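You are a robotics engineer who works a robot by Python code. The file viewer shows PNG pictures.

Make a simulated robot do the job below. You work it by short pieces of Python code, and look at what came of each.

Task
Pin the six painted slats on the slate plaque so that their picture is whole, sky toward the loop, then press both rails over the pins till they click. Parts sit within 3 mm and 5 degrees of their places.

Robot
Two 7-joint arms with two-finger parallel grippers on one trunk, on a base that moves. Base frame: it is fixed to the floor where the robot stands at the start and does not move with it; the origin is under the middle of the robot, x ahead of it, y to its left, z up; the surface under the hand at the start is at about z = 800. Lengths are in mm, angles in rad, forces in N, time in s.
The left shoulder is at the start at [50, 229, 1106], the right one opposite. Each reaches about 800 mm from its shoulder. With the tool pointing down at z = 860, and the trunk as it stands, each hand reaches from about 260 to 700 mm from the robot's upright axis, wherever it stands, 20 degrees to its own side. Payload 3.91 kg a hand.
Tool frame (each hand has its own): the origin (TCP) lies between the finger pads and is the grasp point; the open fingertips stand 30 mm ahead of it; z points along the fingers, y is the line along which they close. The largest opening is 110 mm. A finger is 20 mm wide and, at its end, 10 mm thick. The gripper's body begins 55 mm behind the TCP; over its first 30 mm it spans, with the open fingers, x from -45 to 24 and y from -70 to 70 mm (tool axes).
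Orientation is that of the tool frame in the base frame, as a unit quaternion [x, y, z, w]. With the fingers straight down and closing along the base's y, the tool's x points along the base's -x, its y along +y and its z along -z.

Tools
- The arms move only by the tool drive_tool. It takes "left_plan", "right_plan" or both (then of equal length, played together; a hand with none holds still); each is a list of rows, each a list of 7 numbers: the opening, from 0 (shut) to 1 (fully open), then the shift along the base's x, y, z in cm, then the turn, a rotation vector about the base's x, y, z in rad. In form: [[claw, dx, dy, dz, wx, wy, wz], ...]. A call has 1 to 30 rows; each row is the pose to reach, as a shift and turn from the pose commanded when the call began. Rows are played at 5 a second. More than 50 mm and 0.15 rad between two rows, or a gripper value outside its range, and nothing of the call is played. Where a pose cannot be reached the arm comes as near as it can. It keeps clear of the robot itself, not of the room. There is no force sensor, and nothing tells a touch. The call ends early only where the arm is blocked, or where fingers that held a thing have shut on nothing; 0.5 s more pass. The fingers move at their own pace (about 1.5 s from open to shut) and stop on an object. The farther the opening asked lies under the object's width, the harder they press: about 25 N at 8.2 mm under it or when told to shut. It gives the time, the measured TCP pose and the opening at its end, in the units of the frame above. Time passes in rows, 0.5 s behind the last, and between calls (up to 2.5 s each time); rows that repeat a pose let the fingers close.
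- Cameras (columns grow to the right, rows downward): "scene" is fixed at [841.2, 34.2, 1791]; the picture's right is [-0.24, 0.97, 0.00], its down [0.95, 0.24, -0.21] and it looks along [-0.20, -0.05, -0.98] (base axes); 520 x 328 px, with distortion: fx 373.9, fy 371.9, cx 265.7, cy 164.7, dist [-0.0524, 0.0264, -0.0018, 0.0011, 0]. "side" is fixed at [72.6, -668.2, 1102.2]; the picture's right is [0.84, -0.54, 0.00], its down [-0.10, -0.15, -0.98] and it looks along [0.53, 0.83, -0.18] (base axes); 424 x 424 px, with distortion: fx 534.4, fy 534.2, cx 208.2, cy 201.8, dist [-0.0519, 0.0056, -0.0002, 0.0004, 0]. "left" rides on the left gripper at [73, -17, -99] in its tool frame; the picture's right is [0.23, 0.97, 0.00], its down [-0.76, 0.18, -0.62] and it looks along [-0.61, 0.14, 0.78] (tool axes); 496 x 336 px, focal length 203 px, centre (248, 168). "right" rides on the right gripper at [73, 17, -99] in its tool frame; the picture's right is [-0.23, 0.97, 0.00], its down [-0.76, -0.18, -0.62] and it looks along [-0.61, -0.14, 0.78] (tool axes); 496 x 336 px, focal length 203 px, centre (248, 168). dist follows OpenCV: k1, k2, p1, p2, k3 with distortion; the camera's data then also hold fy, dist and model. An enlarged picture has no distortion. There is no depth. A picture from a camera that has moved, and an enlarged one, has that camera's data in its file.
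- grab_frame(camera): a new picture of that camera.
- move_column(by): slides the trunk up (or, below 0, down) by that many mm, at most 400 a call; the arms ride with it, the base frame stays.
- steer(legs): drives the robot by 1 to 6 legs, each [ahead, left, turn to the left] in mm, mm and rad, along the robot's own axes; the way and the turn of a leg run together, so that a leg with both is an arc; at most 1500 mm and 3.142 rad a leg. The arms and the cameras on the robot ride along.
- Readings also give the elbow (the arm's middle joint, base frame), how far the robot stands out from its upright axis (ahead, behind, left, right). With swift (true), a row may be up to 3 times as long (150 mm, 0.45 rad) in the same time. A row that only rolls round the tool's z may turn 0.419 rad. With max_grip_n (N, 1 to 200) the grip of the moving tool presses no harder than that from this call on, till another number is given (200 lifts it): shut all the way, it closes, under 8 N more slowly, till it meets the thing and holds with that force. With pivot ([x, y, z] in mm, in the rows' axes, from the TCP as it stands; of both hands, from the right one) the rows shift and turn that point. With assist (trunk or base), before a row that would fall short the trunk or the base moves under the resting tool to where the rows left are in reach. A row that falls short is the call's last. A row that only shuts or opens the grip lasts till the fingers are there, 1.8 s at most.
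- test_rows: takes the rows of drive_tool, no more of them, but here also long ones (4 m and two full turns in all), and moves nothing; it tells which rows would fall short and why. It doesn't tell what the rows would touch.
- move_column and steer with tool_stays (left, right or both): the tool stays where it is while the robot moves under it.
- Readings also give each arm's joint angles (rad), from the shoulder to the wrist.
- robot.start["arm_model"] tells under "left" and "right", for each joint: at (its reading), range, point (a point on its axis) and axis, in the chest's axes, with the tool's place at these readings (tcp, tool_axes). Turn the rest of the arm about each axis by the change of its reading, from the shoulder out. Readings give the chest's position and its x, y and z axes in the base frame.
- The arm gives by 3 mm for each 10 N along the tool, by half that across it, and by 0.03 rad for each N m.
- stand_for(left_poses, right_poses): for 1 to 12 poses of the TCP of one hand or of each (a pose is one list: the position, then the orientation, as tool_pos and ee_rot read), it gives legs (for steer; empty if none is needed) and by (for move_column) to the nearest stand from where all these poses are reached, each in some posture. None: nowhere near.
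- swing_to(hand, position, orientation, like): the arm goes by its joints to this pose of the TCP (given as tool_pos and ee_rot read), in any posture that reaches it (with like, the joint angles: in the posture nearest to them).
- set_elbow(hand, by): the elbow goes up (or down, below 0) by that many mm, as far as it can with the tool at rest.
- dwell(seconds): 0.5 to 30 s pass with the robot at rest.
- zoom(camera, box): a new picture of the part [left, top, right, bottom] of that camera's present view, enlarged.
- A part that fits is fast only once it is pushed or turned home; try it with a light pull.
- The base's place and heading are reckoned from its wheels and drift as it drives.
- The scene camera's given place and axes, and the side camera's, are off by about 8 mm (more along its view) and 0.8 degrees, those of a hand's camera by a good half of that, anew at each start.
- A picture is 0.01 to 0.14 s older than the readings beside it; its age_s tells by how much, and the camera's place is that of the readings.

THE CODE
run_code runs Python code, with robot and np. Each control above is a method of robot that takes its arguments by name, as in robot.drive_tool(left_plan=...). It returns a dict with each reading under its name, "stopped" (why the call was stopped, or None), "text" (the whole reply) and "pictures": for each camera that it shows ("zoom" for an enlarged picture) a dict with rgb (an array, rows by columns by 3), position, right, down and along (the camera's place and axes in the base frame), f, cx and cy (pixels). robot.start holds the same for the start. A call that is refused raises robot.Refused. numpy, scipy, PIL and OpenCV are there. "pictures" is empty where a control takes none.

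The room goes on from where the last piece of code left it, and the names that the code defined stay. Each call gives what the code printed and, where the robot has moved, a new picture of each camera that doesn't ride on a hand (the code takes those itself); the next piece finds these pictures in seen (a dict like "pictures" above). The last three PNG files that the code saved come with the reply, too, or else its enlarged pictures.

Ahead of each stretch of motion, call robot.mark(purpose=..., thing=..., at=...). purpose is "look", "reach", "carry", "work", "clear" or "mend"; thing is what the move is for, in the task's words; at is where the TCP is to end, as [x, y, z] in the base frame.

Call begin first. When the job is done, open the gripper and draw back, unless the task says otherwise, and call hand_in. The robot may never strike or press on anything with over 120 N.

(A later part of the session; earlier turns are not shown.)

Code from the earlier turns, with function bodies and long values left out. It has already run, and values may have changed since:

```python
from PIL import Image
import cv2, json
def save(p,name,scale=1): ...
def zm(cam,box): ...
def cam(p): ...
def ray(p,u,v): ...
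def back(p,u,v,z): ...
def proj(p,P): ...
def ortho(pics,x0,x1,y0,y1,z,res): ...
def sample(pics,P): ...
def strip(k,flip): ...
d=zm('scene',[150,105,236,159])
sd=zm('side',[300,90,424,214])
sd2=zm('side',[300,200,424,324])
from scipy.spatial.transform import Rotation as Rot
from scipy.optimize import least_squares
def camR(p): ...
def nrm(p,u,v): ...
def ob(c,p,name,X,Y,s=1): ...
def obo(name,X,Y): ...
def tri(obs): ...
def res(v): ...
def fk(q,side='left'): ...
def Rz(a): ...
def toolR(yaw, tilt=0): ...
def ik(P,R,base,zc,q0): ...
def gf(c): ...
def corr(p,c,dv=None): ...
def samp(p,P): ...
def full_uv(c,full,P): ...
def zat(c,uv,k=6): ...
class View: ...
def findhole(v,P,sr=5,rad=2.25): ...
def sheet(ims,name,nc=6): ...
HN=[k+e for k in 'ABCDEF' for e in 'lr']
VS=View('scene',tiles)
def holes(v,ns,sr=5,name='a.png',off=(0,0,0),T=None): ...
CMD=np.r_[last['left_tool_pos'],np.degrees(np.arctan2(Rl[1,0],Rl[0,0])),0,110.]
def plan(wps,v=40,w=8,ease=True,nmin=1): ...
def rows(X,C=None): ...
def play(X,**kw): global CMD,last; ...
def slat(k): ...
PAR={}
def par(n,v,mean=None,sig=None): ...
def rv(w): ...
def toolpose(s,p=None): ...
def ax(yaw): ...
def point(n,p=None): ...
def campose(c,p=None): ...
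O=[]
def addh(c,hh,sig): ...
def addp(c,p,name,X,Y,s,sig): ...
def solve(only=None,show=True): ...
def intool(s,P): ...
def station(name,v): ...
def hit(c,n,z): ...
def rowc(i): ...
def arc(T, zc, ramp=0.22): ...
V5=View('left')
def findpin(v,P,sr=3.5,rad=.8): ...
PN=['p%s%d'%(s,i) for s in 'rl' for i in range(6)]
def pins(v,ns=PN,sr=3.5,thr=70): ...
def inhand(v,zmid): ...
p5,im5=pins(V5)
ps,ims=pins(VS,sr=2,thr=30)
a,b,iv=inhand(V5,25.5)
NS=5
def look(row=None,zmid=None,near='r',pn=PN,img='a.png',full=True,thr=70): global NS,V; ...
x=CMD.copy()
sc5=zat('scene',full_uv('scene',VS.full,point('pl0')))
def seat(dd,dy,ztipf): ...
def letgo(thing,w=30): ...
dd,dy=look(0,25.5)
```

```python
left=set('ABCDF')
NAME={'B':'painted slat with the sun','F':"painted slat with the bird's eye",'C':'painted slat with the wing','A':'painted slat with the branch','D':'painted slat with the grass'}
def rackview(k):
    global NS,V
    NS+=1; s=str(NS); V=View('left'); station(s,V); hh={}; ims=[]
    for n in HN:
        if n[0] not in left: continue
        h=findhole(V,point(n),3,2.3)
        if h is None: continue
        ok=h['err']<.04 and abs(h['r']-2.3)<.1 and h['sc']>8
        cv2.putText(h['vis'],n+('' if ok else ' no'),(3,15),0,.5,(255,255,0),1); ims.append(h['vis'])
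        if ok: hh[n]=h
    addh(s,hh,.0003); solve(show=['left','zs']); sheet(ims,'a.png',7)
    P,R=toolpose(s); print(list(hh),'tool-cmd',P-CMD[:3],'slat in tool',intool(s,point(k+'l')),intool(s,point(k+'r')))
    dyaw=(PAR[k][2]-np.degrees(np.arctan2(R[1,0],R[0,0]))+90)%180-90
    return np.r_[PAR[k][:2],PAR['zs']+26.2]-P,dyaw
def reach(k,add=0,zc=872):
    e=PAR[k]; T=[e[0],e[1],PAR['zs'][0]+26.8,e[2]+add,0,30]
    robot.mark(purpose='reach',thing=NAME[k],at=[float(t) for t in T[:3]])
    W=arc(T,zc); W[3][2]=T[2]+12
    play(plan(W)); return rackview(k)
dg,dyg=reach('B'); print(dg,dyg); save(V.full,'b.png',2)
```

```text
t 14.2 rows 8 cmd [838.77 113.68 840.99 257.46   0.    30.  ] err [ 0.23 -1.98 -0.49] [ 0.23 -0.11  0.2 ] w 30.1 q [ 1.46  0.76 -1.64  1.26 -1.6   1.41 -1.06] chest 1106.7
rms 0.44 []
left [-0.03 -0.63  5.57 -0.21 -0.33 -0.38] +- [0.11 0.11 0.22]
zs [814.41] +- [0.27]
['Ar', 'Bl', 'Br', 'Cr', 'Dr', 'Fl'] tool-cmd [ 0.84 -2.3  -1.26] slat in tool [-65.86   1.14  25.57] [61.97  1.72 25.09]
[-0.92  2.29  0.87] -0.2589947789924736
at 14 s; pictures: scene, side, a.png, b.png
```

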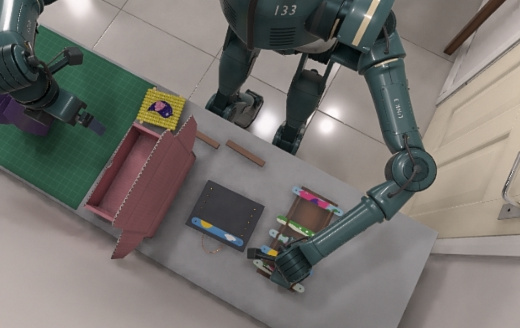

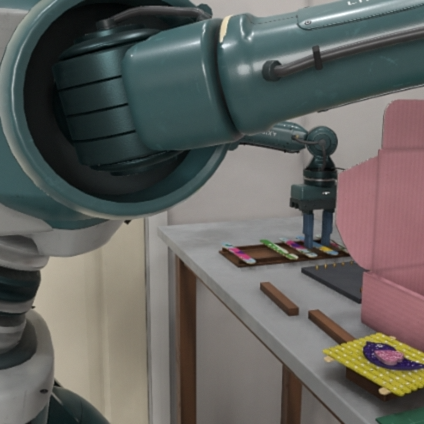

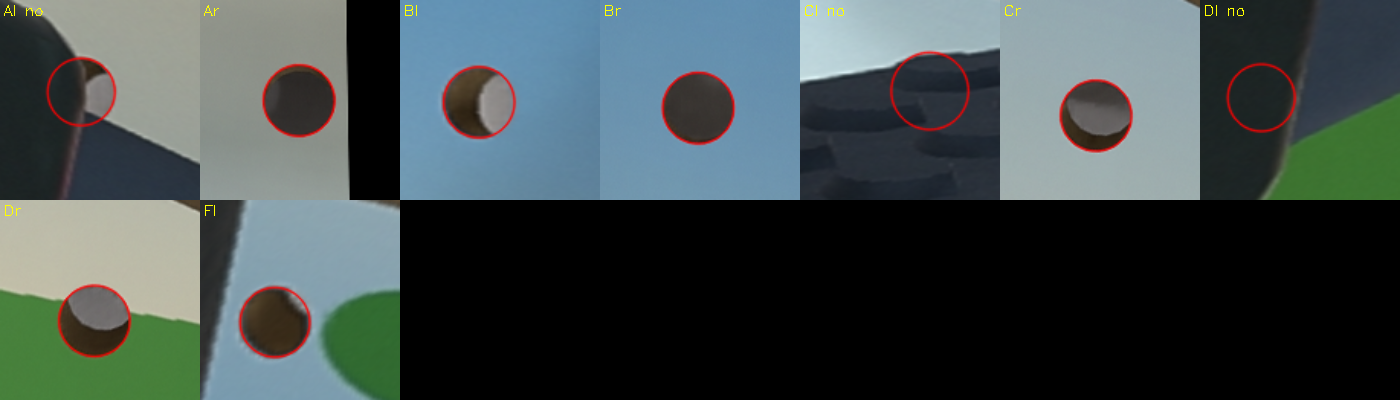

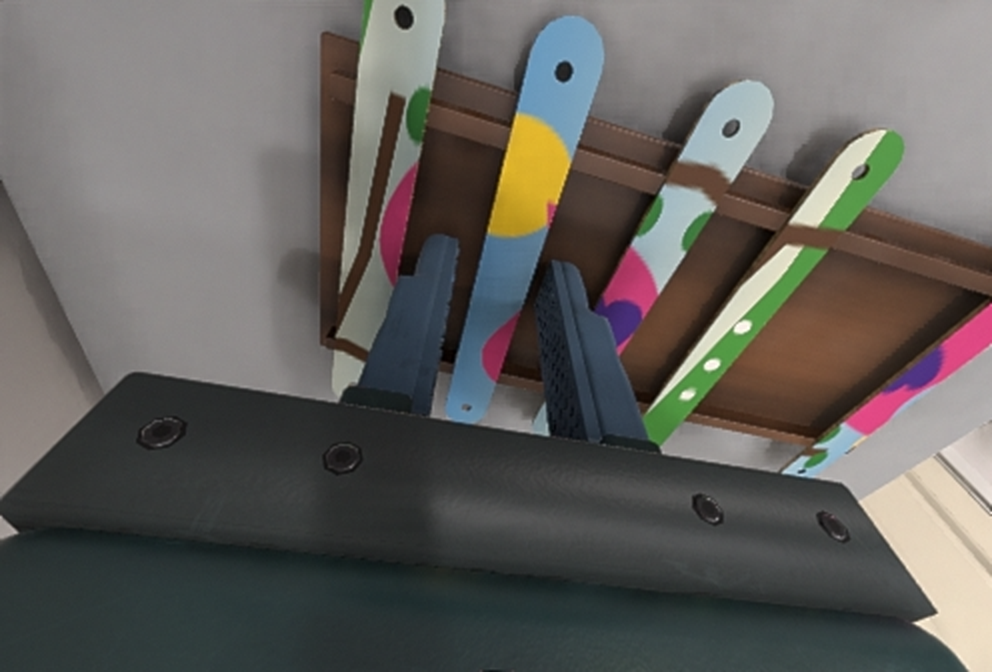

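```python
def halfhole(v,P,side,sr=3,rad=2.3):
    p=v.pic(P,sr+3); q=corr(p,v.c,v.dv); g=np.arange(-(sr+3.5),sr+3.5+.01,.1); X,Y=np.meshgrid(-g,-g,indexing='ij')
    im=samp(q,np.array(P)+np.stack([X,Y,0*X],-1)); bl=cv2.GaussianBlur(im,(0,0),1.)
    gx=cv2.Sobel(bl,-1,1,0)/8; gy=cv2.Sobel(bl,-1,0,1)/8; a0=np.arctan2(-side[0],-side[1]); sc=np.zeros(X.shape,np.float32); I,J=np.indices(X.shape).astype(np.float32)
    for t in a0+np.linspace(-1.2,1.2,41):
        G=np.sqrt(np.linalg.norm(gx*np.cos(t)+gy*np.sin(t),axis=2)).astype(np.float32)
        sc+=cv2.remap(G,J+np.float32(rad*10*np.cos(t)),I+np.float32(rad*10*np.sin(t)),cv2.INTER_LINEAR)
    sc[(np.hypot(X,Y)>sr)|(abs(X*side[0]+Y*side[1])>1.2)]=0; iy,ix=np.unravel_index(sc.argmax(),sc.shape); Q=np.array(P)+[X[iy,ix],Y[iy,ix],0]
    vis=np.clip(im,0,255).astype(np.uint8).copy(); cv2.circle(vis,(int(ix),int(iy)),23,(255,0,0),1,cv2.LINE_AA)
    return dict(Q=Q,n=nrm(p,*proj(q,Q)),r=rad,vis=cv2.resize(vis,(200,200)))
def inhand(v,zmid):
    s=v.st; v.dv=PAR['d'+s]; P,R=toolpose(s); o_,Rc=campose(s)
    hn=findhole(v,P+R@[64,0,zmid],3,2.3); hf=halfhole(v,P+R@[-64,0,zmid],R[:,1])
    dn=Rc@np.r_[hn['n'],1]; df=Rc@np.r_[hf['n'],1]
    t=least_squares(lambda t:[np.linalg.norm(dn*t[0]-df*t[1])-PAR['L'][0],(R.T@(o_+(dn*t[0]+df*t[1])/2-P))[2]-zmid],[100,170]).x
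    a,b=o_+dn*t[0],o_+df*t[1]; print('in hand',R.T@(a-P),R.T@(b-P),'r',round(hn['r'],2)); return a,b,[hn['vis'],hf['vis']]
def grip(k,dg,dyg):
    global ZM
    x=CMD.copy(); x[:3]+=dg; x[3]+=dyg; x[5]=24; y=x.copy(); y[5]=0
    r=play(np.array([x,y])); assert 15<r['left_width']<19
    left.discard(k); ZM=26.2
    if len(left)>0:
        rackview(k); ZM=intool(str(NS),np.r_[PAR[k][:2],PAR['zs']])[2]
    print('ZM',ZM); assert 24.8<ZM<27.5
def carry(k,row,add=0,off=(0,0,0),zc=875):
    c=rowc(row)+off; T=[c[0],c[1],c[2]+ZM+2.5+4,PAR['plq'][2]+add,0,0]
    robot.mark(purpose='carry',thing=NAME[k],at=[float(c[0]),float(c[1]),841.5])
    play(plan(arc(T,zc)))
    return look(row,ZM,'r' if add==0 else 'l')
grip('B',dg,dyg)
dd,dy=carry('B',1,off=(.3,1.2,.3)); save(V.full,'b.png',2)
```

```text
t 15.5 rows 2 cmd [837.85 115.97 841.87 257.2    0.     0.  ] err [ 1.75 -1.77 -0.67] [ 0.14 -0.18 -0.03] w 17.0 q [ 1.47  0.77 -1.64  1.26 -1.6   1.41 -1.07] chest 1106.7
rms 0.46 []
left [-0.03 -0.69  5.53 -0.24 -0.33 -0.38] +- [0.1  0.11 0.22]
zs [814.24] +- [0.26]
['Al', 'Ar', 'Cr', 'Dr', 'Fl'] tool-cmd [ 1.08 -2.02 -0.92] slat in tool [-63.55   0.51  26.89] [64.31 -0.06 26.53]
ZM 26.70924154790418
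t 17.5 rows 8 cmd [792.84 -75.65 850.89 258.62   0.     0.  ] err [ 1.06  0.35 -2.49] [0.  0.  0.1] w 17.0 q [ 1.47  0.38 -1.62  1.24 -1.63  1.46 -0.68] chest 1106.7
{'pr0': [1.9, 1.0], 'pr1': [1.8, 1.0], 'pr2': [1.7, 1.0], 'pr3': [1.6, 1.0], 'pr4': [1.6, 1.0], 'pr5': [1.6, 1.0], 'pl2': [1.7, 1.4], 'pl5': [1.6, 1.3]}
rms 0.46 []
left [-0.07 -0.71  5.57 -0.24 -0.3  -0.4 ] +- [0.1  0.1  0.21]
zs [814.27] +- [0.25]
ztip [817.43] +- [0.26]
plq [765.18 -71.16 258.66] +- [0.23 0.25 0.06]
tool-cmd [ 0.41 -0.48 -1.28] rot [-0.05  0.01  0.08]
in hand [64.28 -0.17 26.55] [-63.55   0.1   26.87] r 2.29
pin-hole [-0.59 -0.15 -5.68] [-0.25 -0.22 -5.24] dyaw -0.16
at 18 s; pictures: scene, side, a.png, b.png
```

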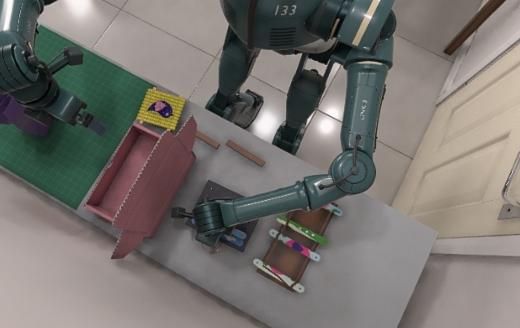

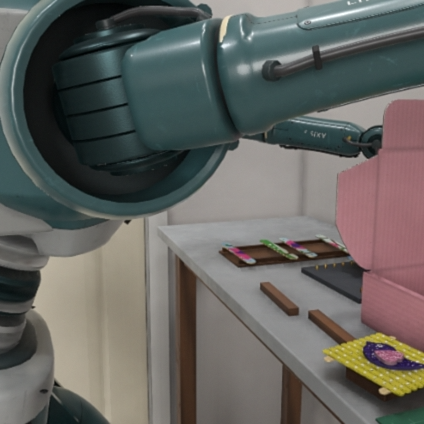

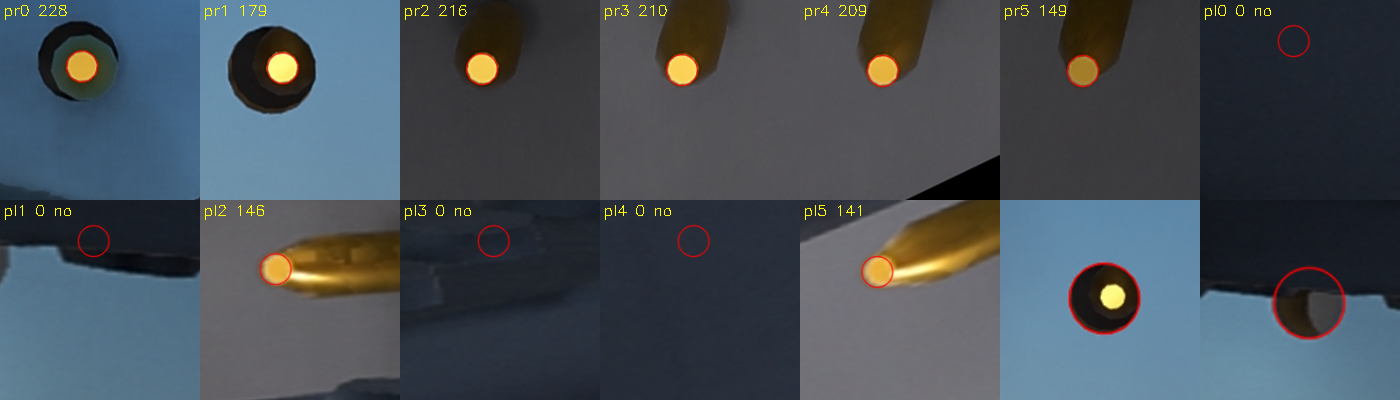

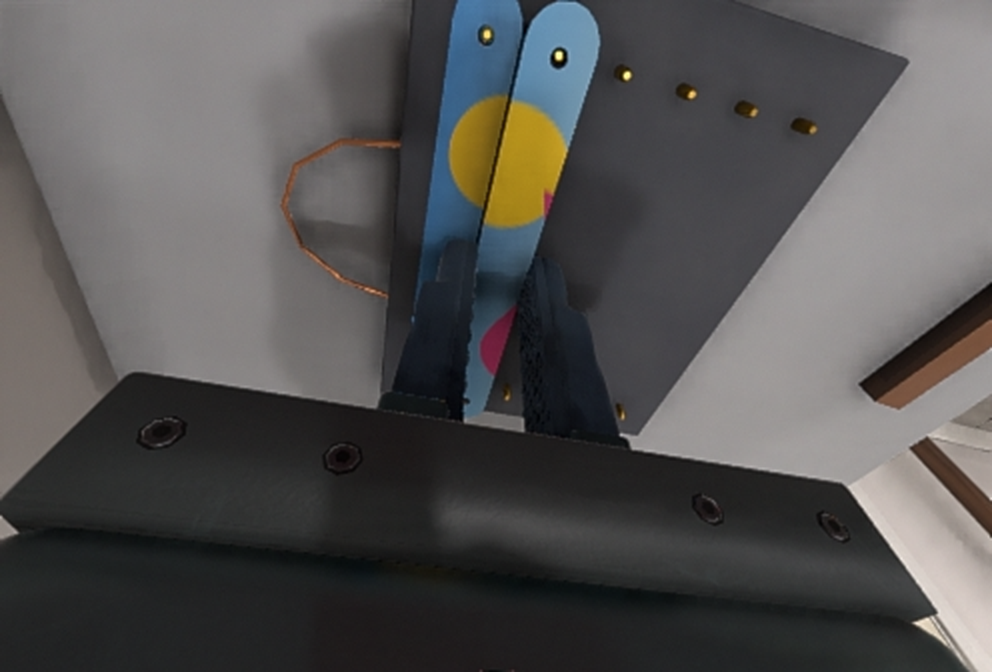

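```python
def place(k,row,dd,dy,near='r'):
    seat(dd,dy,PAR['ztip'][0]-5.7)
    d2,y2=look(row,ZM,near)
    if np.hypot(*d2[:2])<1.1 and d2[2]>.5:
        letgo(NAME[k])
    else: print('NOT RELEASED')
    save(gf('left'),'b.png',2)
    Image.fromarray(np.hstack([zm('left',[190,160,290,228])['rgb'],zm('left',[220,0,340,81])['rgb']])).resize((1488,504),Image.LANCZOS).save('c.png')
place('B',1,dd,dy)
```

```text
t 18.4 rows 3 cmd [792.42 -75.83 843.02 258.46   0.     0.  ] err [ 0.38 -1.37  0.78] [0.   0.   0.25] w 17.0 q [ 1.46  0.37 -1.63  1.23 -1.64  1.45 -0.68] chest 1106.7
{'pr0': [-0.6, 0.6], 'pr1': [-0.6, 0.6], 'pr2': [-0.5, 0.6], 'pr3': [-0.5, 0.6], 'pr4': [-0.4, 0.6], 'pr5': [-0.4, 0.6], 'pl1': [-0.9, 0.2], 'pl2': [-0.6, 0.3], 'pl5': [-0.4, 0.3]}
rms 0.48 [('11', 'pl1', array([-2.8,  0.3]))]
left [-0.06 -0.7   5.61 -0.24 -0.31 -0.39] +- [0.1  0.1  0.21]
zs [814.26] +- [0.25]
ztip [817.4] +- [0.25]
plq [765.11 -71.08 258.65] +- [0.21 0.23 0.06]
tool-cmd [ 0.39 -0.82  0.43] rot [-0.1  -0.02  0.17]
in hand [64.25 -0.16 26.55] [-63.54   0.1   26.87] r 2.3
pin-hole [-0.18  0.46  0.39] [0.03 0.41 0.93] dyaw -0.10
t 19.0 rows 1 cmd [792.42 -75.83 843.02 258.46   0.    30.  ] err [ 0.38 -1.37  0.68] [0.   0.   0.25] w 29.9 q [ 1.46  0.37 -1.63  1.23 -1.64  1.45 -0.68] chest 1106.7
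at 19 s; pictures: scene, side, a.png, b.png, c.png
```

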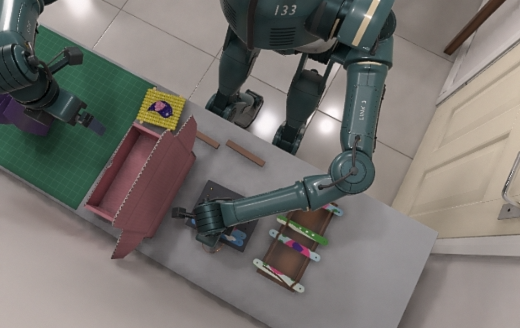

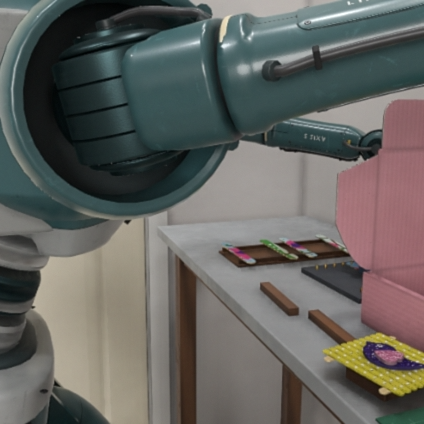

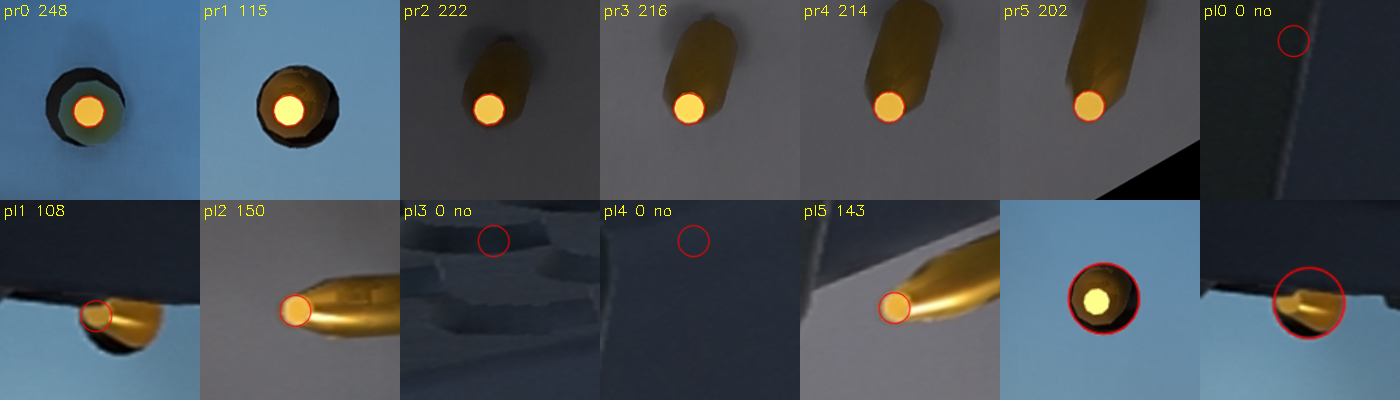

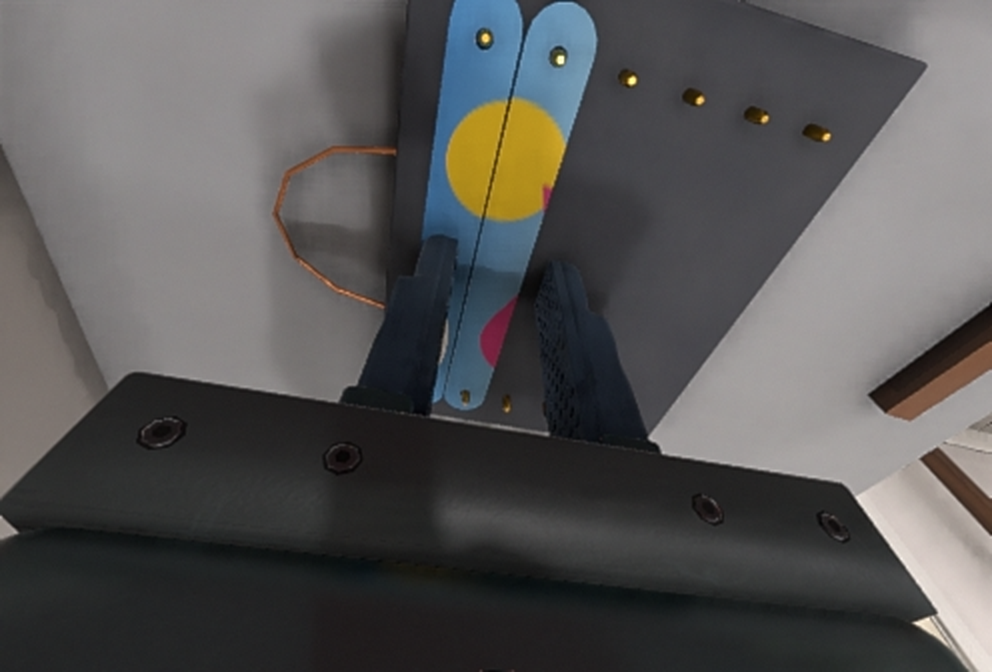

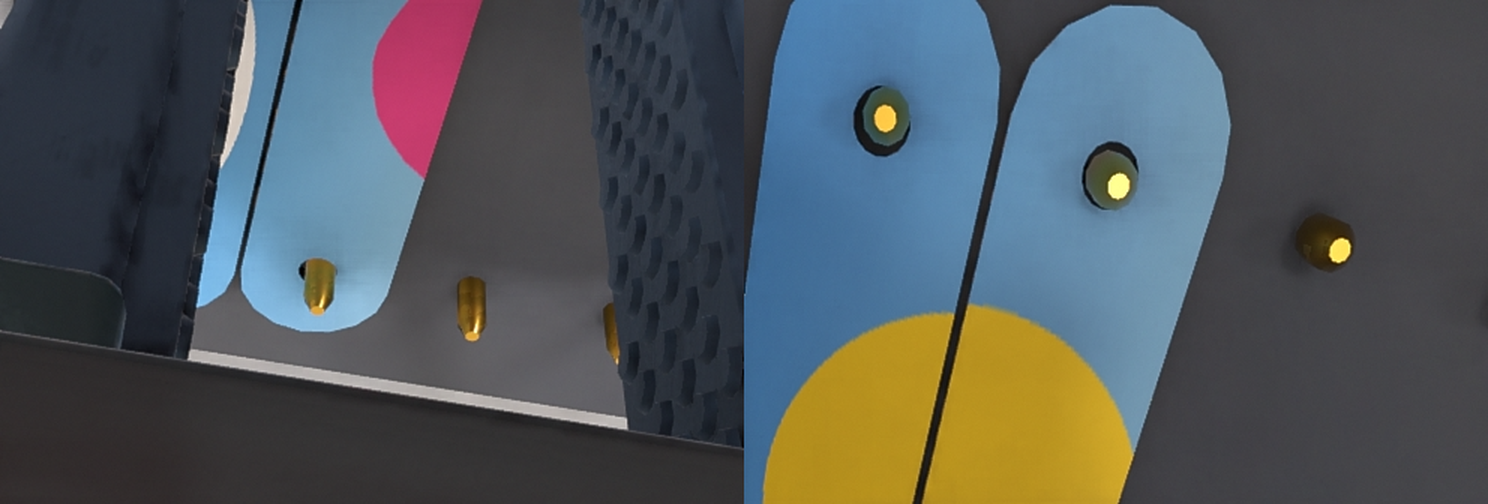

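```python
O[:]=[o_ for o_ in O if (o_[0],o_[1]) not in[('11','pl1'),('7','pl0')]]
def seat(dd,dy,ztipf):
    x=CMD.copy(); x[:2]+=dd[:2]; x[3]+=dy; y=x.copy(); y[2]=ztipf+30-.2
    x[2]+=min(0,dd[2]+2.5+1.0); m=(x+y)/2
    play(np.array([x,m,y]))
def place(k,row,dd,dy,near='r'):
    seat(dd,dy,PAR['ztip'][0]-5.7)
    d2,y2=look(row,ZM,near,pn=[n for n in PN if n!='p%s%d'%('l' if near=='r' else 'r',row)])
    if np.hypot(*d2[:2])<1.1 and d2[2]>.5:
        letgo(NAME[k])
    else: print('NOT RELEASED')
    save(gf('left'),'b.png',2)
    Image.fromarray(np.hstack([zm('left',[190,160,290,228])['rgb'],zm('left',[220,0,340,81])['rgb']])).resize((1488,504),Image.LANCZOS).save('c.png')
dg,dyg=reach('F'); print(dg,dyg); save(V.full,'b.png',2)
save(zm('side',[290,240,370,320]),'c.png',2)
c=rowc(2); X=plan(arc([c[0],c[1],851,PAR['plq'][2]+180,0,30],875)); print(len(X),robot.test_rows(left_plan=rows(X[:30]))['text']); print(X)
```

```text
t 21.4 rows 10 cmd [668.57 157.9  841.06 256.5    0.    30.  ] err [ 0.13 -1.    0.04] [-0.23  0.11  0.11] w 29.9 q [ 1.47  1.24 -1.71  2.06 -1.71  1.38 -0.74] chest 1105.3
rms 0.44 []
left [-0.06 -0.7   5.63 -0.24 -0.31 -0.39] +- [0.1  0.1  0.21]
zs [814.16] +- [0.24]
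['Cl', 'Fl', 'Fr'] tool-cmd [ 0.22 -1.8  -0.45] slat in tool [-65.54   0.53  26.39] [62.23  0.65 26.5 ]
[-0.16  1.72 -0.25] -0.05257498288523266
25 left hand would fall short: row 24, 25 (row 24: joint 7 at its end (1 is at the shoulder); short by 2.0 mm and 0.75 rad; another posture of the arm reaches the last pose; with assist the robot looks for a place from which the rows are in reach)
[[668.93 157.11 855.64 257.12   0.    30.  ]
 [673.5  147.13 866.05 265.     0.    30.  ]
 [678.1  137.1  870.35 272.91   0.    30.  ]
 [682.7  127.06 872.93 280.83   0.    30.  ]
 [687.29 117.03 874.44 288.75   0.    30.  ]
 [691.89 106.99 875.   296.67   0.    30.  ]
 [696.49  96.96 875.   304.58   0.    30.  ]
 [701.09  86.93 875.   312.5    0.    30.  ]
 [705.69  76.89 875.   320.42   0.    30.  ]
 [710.28  66.86 875.   328.34   0.    30.  ]
 [714.88  56.82 875.   336.25   0.    30.  ]
 [719.48  46.79 875.   344.17   0.    30.  ]
 [724.08  36.76 875.   352.09   0.    30.  ]
 [728.67  26.72 875.   360.01   0.    30.  ]
 [733.27  16.69 875.   367.92   0.    30.  ]
 [737.87   6.65 875.   375.84   0.    30.  ]
 [742.47  -3.38 875.   383.76   0.    30.  ]
 [747.06 -13.41 875.   391.68   0.    30.  ]
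 [751.66 -23.45 874.99 399.59   0.    30.  ]
 [756.26 -33.48 874.56 407.51   0.    30.  ]
 [760.86 -43.52 873.52 415.43   0.    30.  ]
 [765.45 -53.55 871.73 423.35   0.    30.  ]
 [770.05 -63.58 868.65 431.26   0.    30.  ]
 [774.3  -72.85 860.11 438.58   0.    30.  ]
 [774.34 -72.95 851.   438.65   0.    30.  ]]
at 21 s; pictures: scene, side, a.png, b.png, c.png
```

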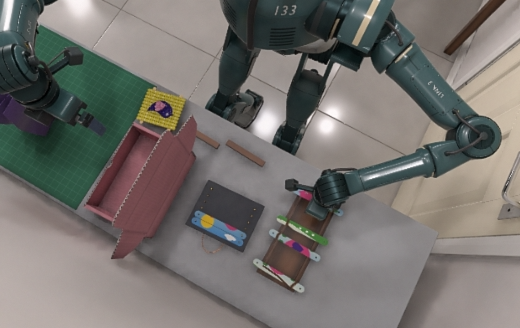

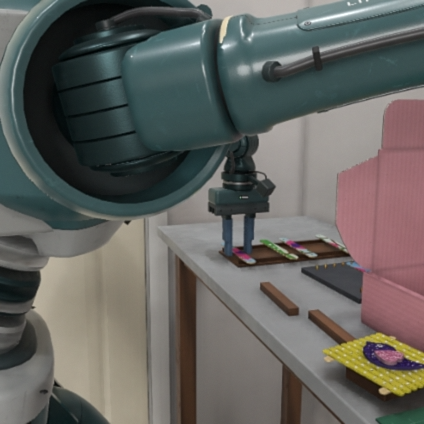

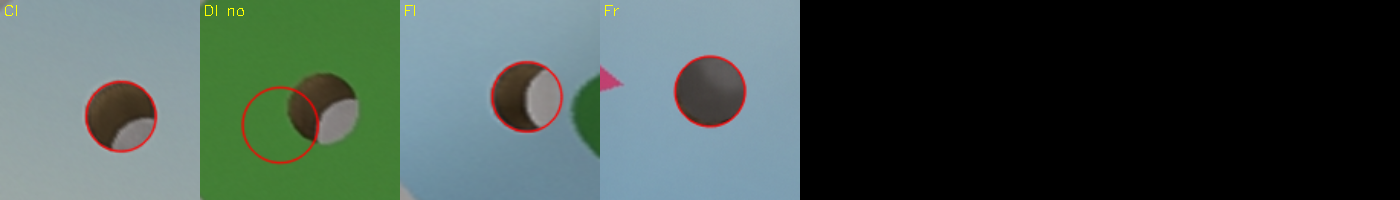

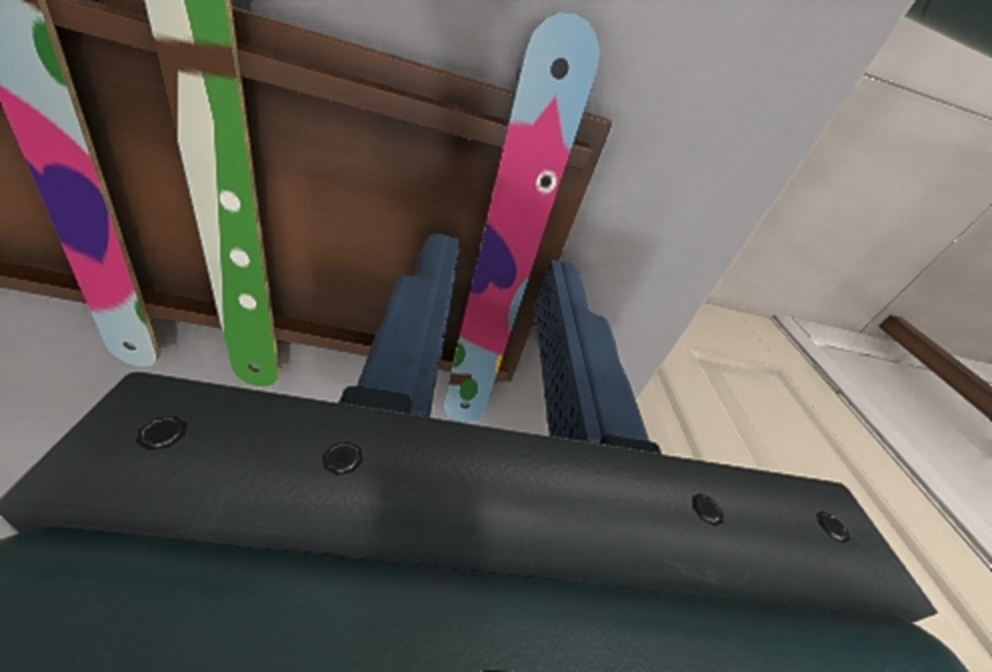

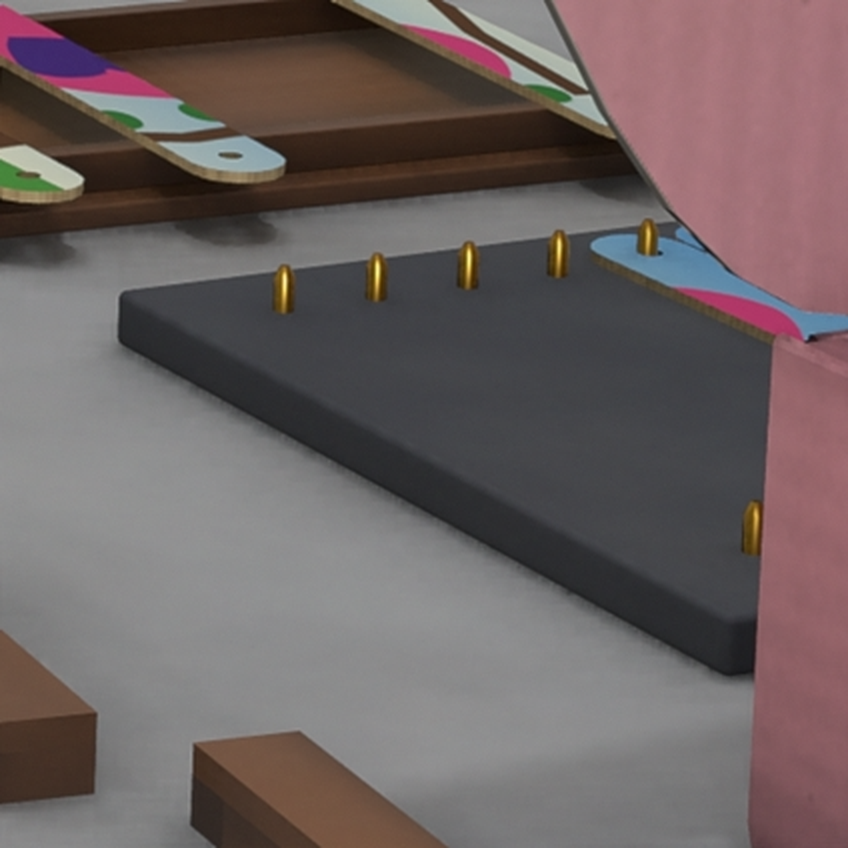

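```python
def rows(X,C=None):
    C=CMD if C is None else C; R0_=toolR(C[3],C[4]); out=[]; prev=np.zeros(3)
    for x in X:
        w=Rot.from_matrix(toolR(x[3],x[4])@R0_.T).as_rotvec(); n=np.linalg.norm(w)
        if n>1 and np.linalg.norm(w*(1-2*np.pi/n)-prev)<np.linalg.norm(w-prev): w=w*(1-2*np.pi/n)
        prev=w; out.append([float(np.clip(x[5]/110,0,1))]+list(map(float,(x[:3]-C[:3])/10))+list(map(float,w)))
    return out
print(robot.test_rows(left_plan=rows(X[:30]))['text'])
n1=zm('side',[300,90,424,214]); n2=zm('side',[300,200,424,324]); n3=zm('scene',[70,100,240,270]); n4=zm('scene',[150,105,236,159])
b0=None
def dif(p,q):
    A=p['rgb'].astype(float);B=q['rgb'].astype(float); return np.clip(128+2*(A-B*A.mean()/B.mean()),0,255).astype(np.uint8)
W=Image.new('RGB',(1368,424)); W.paste(Image.fromarray(np.hstack([dif(sd,n1),dif(sd2,n2)])),(0,0)); W.paste(Image.fromarray(dif(d,n4)),(848,0)); W.save('a.png')
```

```text
every row is in reach
at 21 s; pictures: scene, side, a.png
```

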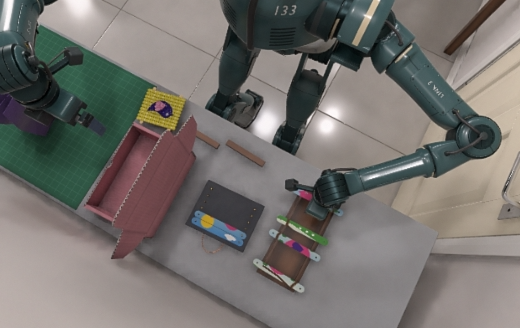

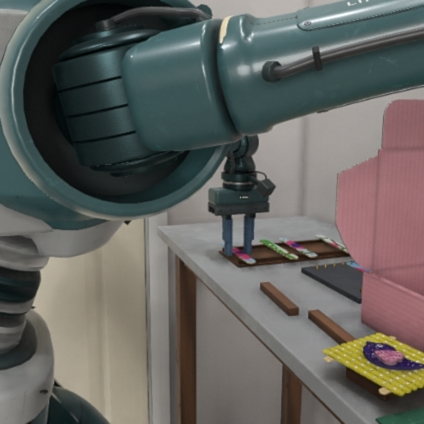

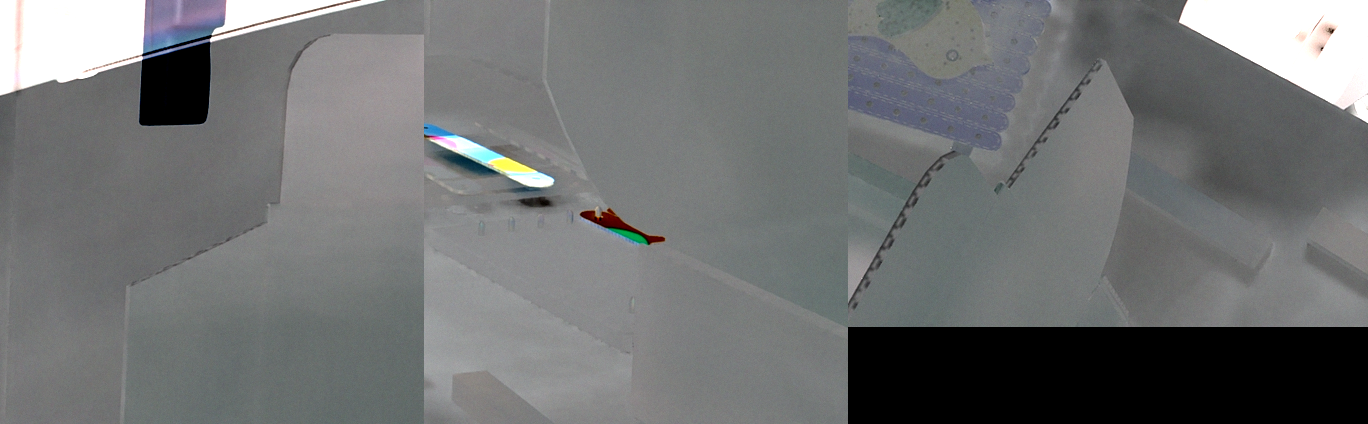

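```python
def findhole(v,P,sr=5,rad=2.3):
    p=v.pic(P,sr+3)
    if p is None: return None
    q=corr(p,v.c,v.dv); g=np.arange(-(sr+3.5),sr+3.5+.01,.1); X,Y=np.meshgrid(-g,-g,indexing='ij')
    im=samp(q,np.array(P)+np.stack([X,Y,0*X],-1)); bl=cv2.GaussianBlur(im,(0,0),1.5)
    gx=cv2.Sobel(bl,-1,1,0)/8; gy=cv2.Sobel(bl,-1,0,1)/8
    sc=np.zeros(X.shape,np.float32); I,J=np.indices(X.shape).astype(np.float32)
    for t in np.linspace(0,2*np.pi,48,endpoint=False):
        G=np.sqrt(np.minimum(np.linalg.norm(gx*np.cos(t)+gy*np.sin(t),axis=2),16)).astype(np.float32)
        sc+=cv2.remap(G,J+np.float32(rad*10*np.cos(t)),I+np.float32(rad*10*np.sin(t)),cv2.INTER_LINEAR)/48
    sc=sc**2; sc[np.hypot(X,Y)>sr]=-9; iy,ix=np.unravel_index(cv2.GaussianBlur(sc,(0,0),1).argmax(),sc.shape); c=np.array([ix,iy],float)
    th=np.linspace(0,2*np.pi,60,endpoint=False); rr=np.arange(rad*10-6,rad*10+6.1,.25)
    for it in range(2):
        mx=(c[0]+np.cos(th)[:,None]*rr).astype(np.float32); my=(c[1]+np.sin(th)[:,None]*rr).astype(np.float32)
        G=np.linalg.norm(cv2.remap(gx,mx,my,cv2.INTER_CUBIC)*np.cos(th)[:,None,None]+cv2.remap(gy,mx,my,cv2.INTER_CUBIC)*np.sin(th)[:,None,None],axis=2)
        e=rr[G.argmax(1)]; E=c+np.stack([np.cos(th),np.sin(th)],1)*e[:,None]
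        s=least_squares(lambda x:np.linalg.norm(E-x[:2],axis=1)-x[2],np.r_[c,rad*10],loss='cauchy',f_scale=.7); c=s.x[:2]
    Q=np.array(P)+[-(g[0]+c[1]*.1),-(g[0]+c[0]*.1),0]; uv=proj(q,Q)
    vis=np.clip(im,0,255).astype(np.uint8).copy(); cv2.circle(vis,(int(c[0]*16),int(c[1]*16)),int(s.x[2]*16),(255,0,0),1,cv2.LINE_AA,4)
    return dict(Q=Q,n=nrm(p,*uv),r=s.x[2]/10,err=np.median(abs(s.fun))/10,sc=sc.max(),vis=cv2.resize(vis,(200,200)))
grip('F',dg,dyg)
dd,dy=carry('F',2,180,off=(0,1.0,.8)); save(V.full,'b.png',2)
save(zm('side',[290,240,370,320]),'c.png',2)
```

```text
t 22.3 rows 2 cmd [668.4  159.62 840.81 256.44   0.     0.  ] err [ 0.1  -1.22 -1.31] [-0.23  0.11  0.16] w 17.1 q [ 1.47  1.24 -1.71  2.07 -1.71  1.38 -0.75] chest 1105.3
rms 0.44 []
left [-0.06 -0.7   5.6  -0.24 -0.31 -0.39] +- [0.1 0.1 0.2]
zs [814.21] +- [0.23]
['Cl', 'Dl'] tool-cmd [-0.36 -1.74 -0.72] slat in tool [-64.08  -0.6   25.84] [63.72 -0.42 25.93]
ZM 25.882702917238426
t 27.7 rows 25 cmd [774.32 -71.92 850.56 438.65   0.     0.  ] err [ 1.38 -0.38  0.04] [-0.02 -0.16 -0.  ] w 17.1 q [ 1.45  0.42 -1.59  1.35 -1.67  1.48  2.53] chest 1105.8
{'pr1': [-0.2, 1.7], 'pr4': [0.1, 1.4], 'pr5': [0.2, 1.4], 'pl0': [-0.4, 0.7], 'pl1': [-0.3, 0.7], 'pl2': [-0.2, 0.7], 'pl3': [-0.0, 0.7], 'pl4': [0.1, 0.7]}
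rms 0.44 []
left [-0.08 -0.69  5.64 -0.24 -0.3  -0.39] +- [0.09 0.1  0.19]
zs [814.16] +- [0.23]
ztip [817.27] +- [0.23]
plq [765.11 -70.99 258.64] +- [0.19 0.21 0.05]
tool-cmd [ 0.17 -0.69 -0.41] rot [-0.06 -0.27  0.06]
in hand [64.06  0.17 26.32] [-63.72  -0.12  25.44] r 2.3
pin-hole [-0.44 -0.35 -6.55] [-0.28 -0.38 -7.44] dyaw 0.07
at 28 s; pictures: scene, side, a.png, b.png, c.png
```

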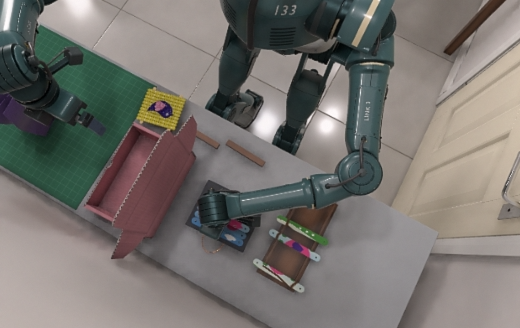

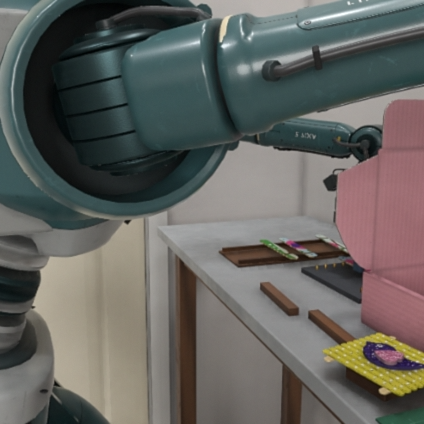

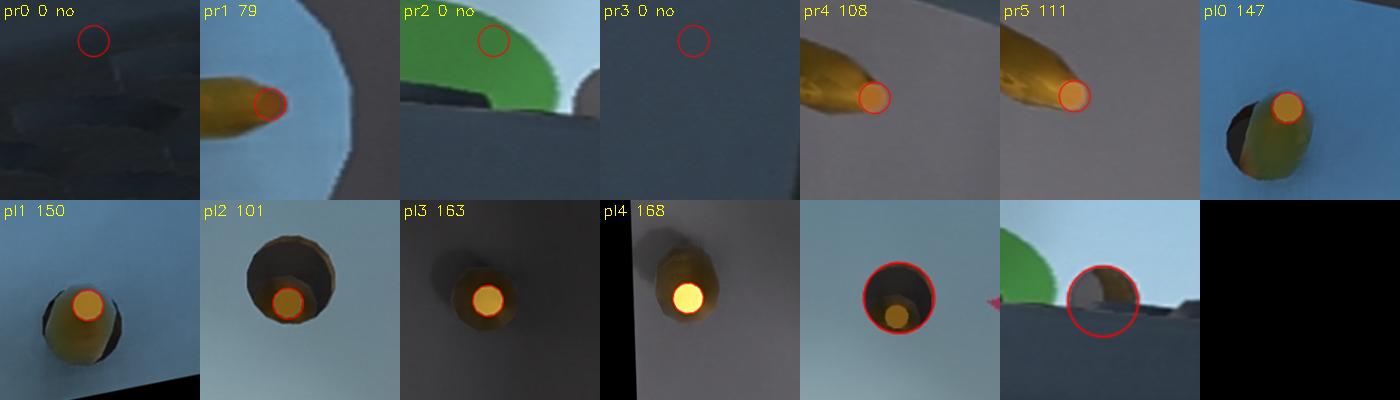

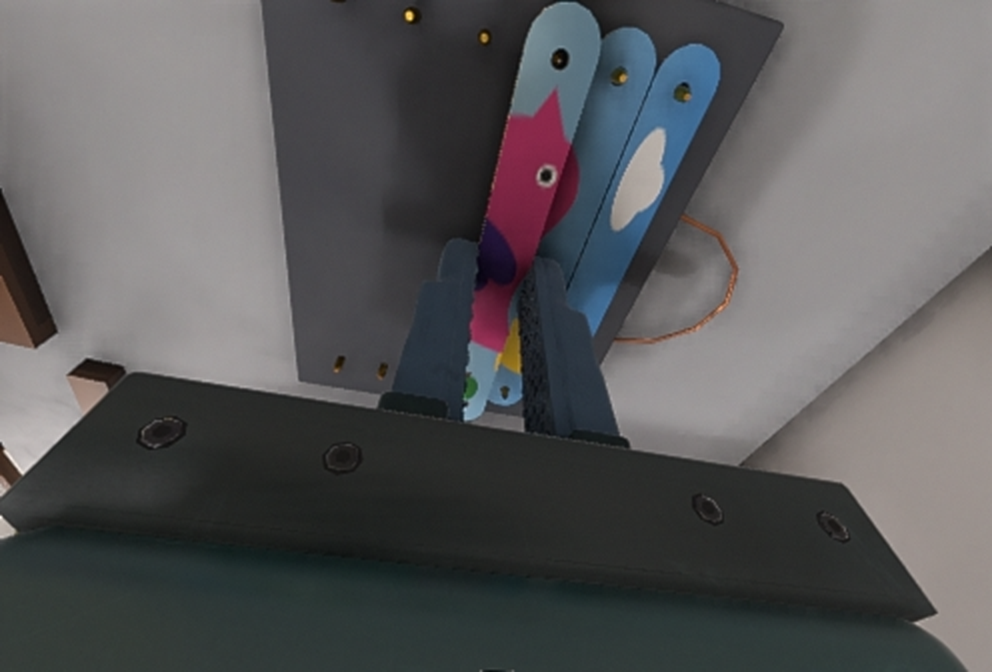

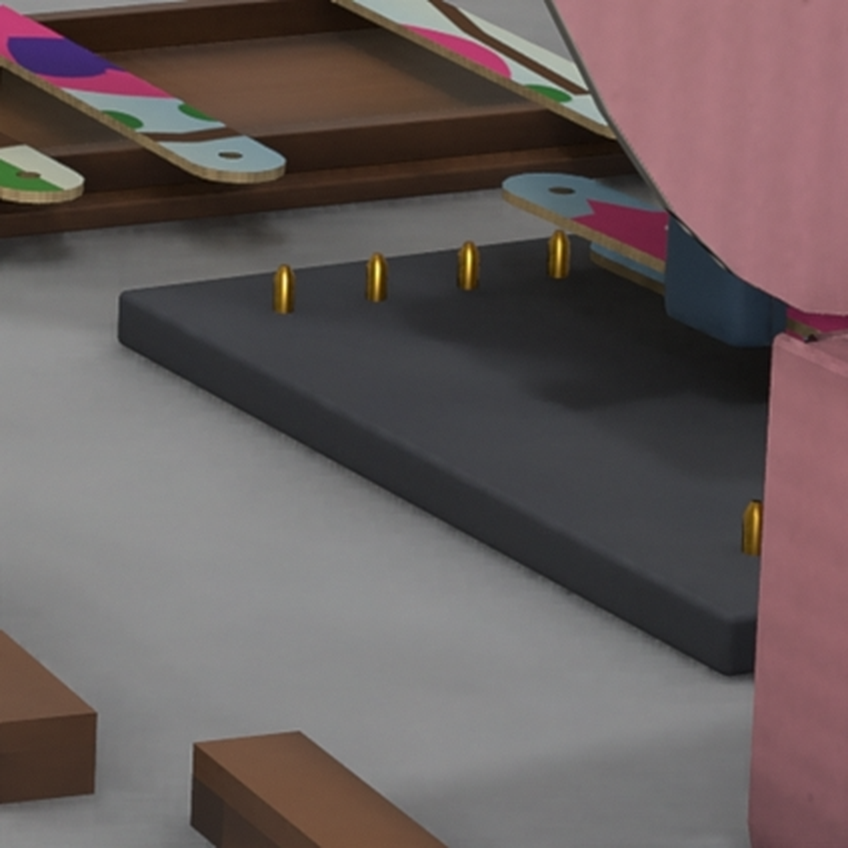

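```python
place('F',2,dd,dy,'l')
```

```text
t 28.6 rows 3 cmd [773.96 -72.29 841.37 438.72   0.     0.  ] err [ 0.64 -0.51  0.53] [-0.03 -0.32 -0.17] w 17.1 q [ 1.44  0.41 -1.6   1.35 -1.68  1.46  2.53] chest 1106.2
{'pr4': [-0.8, -0.5], 'pr5': [-0.9, -0.4], 'pl0': [-0.1, 0.1], 'pl1': [-0.2, 0.1], 'pl3': [-0.5, 0.2], 'pl4': [-0.5, 0.2]}
rms 0.44 []
left [-0.07 -0.68  5.67 -0.24 -0.31 -0.38] +- [0.09 0.1  0.19]
zs [814.19] +- [0.22]
ztip [817.33] +- [0.22]
plq [765.06 -70.97 258.63] +- [0.18 0.19 0.05]
tool-cmd [-0.17 -1.21  0.18] rot [-0.11 -0.32 -0.13]
in hand [64.06  0.19 26.33] [-63.71  -0.12  25.43] r 2.31
pin-hole [0.06 0.62 2.16] [0.45 0.53 1.16] dyaw 0.18
t 29.2 rows 1 cmd [773.96 -72.29 841.37 438.72   0.    30.  ] err [ 0.24 -0.31  0.63] [-0.07  0.09 -0.17] w 29.7 q [ 1.44  0.41 -1.59  1.34 -1.67  1.46  2.52] chest 1106.1
at 29 s; pictures: scene, side, a.png, b.png, c.png
```

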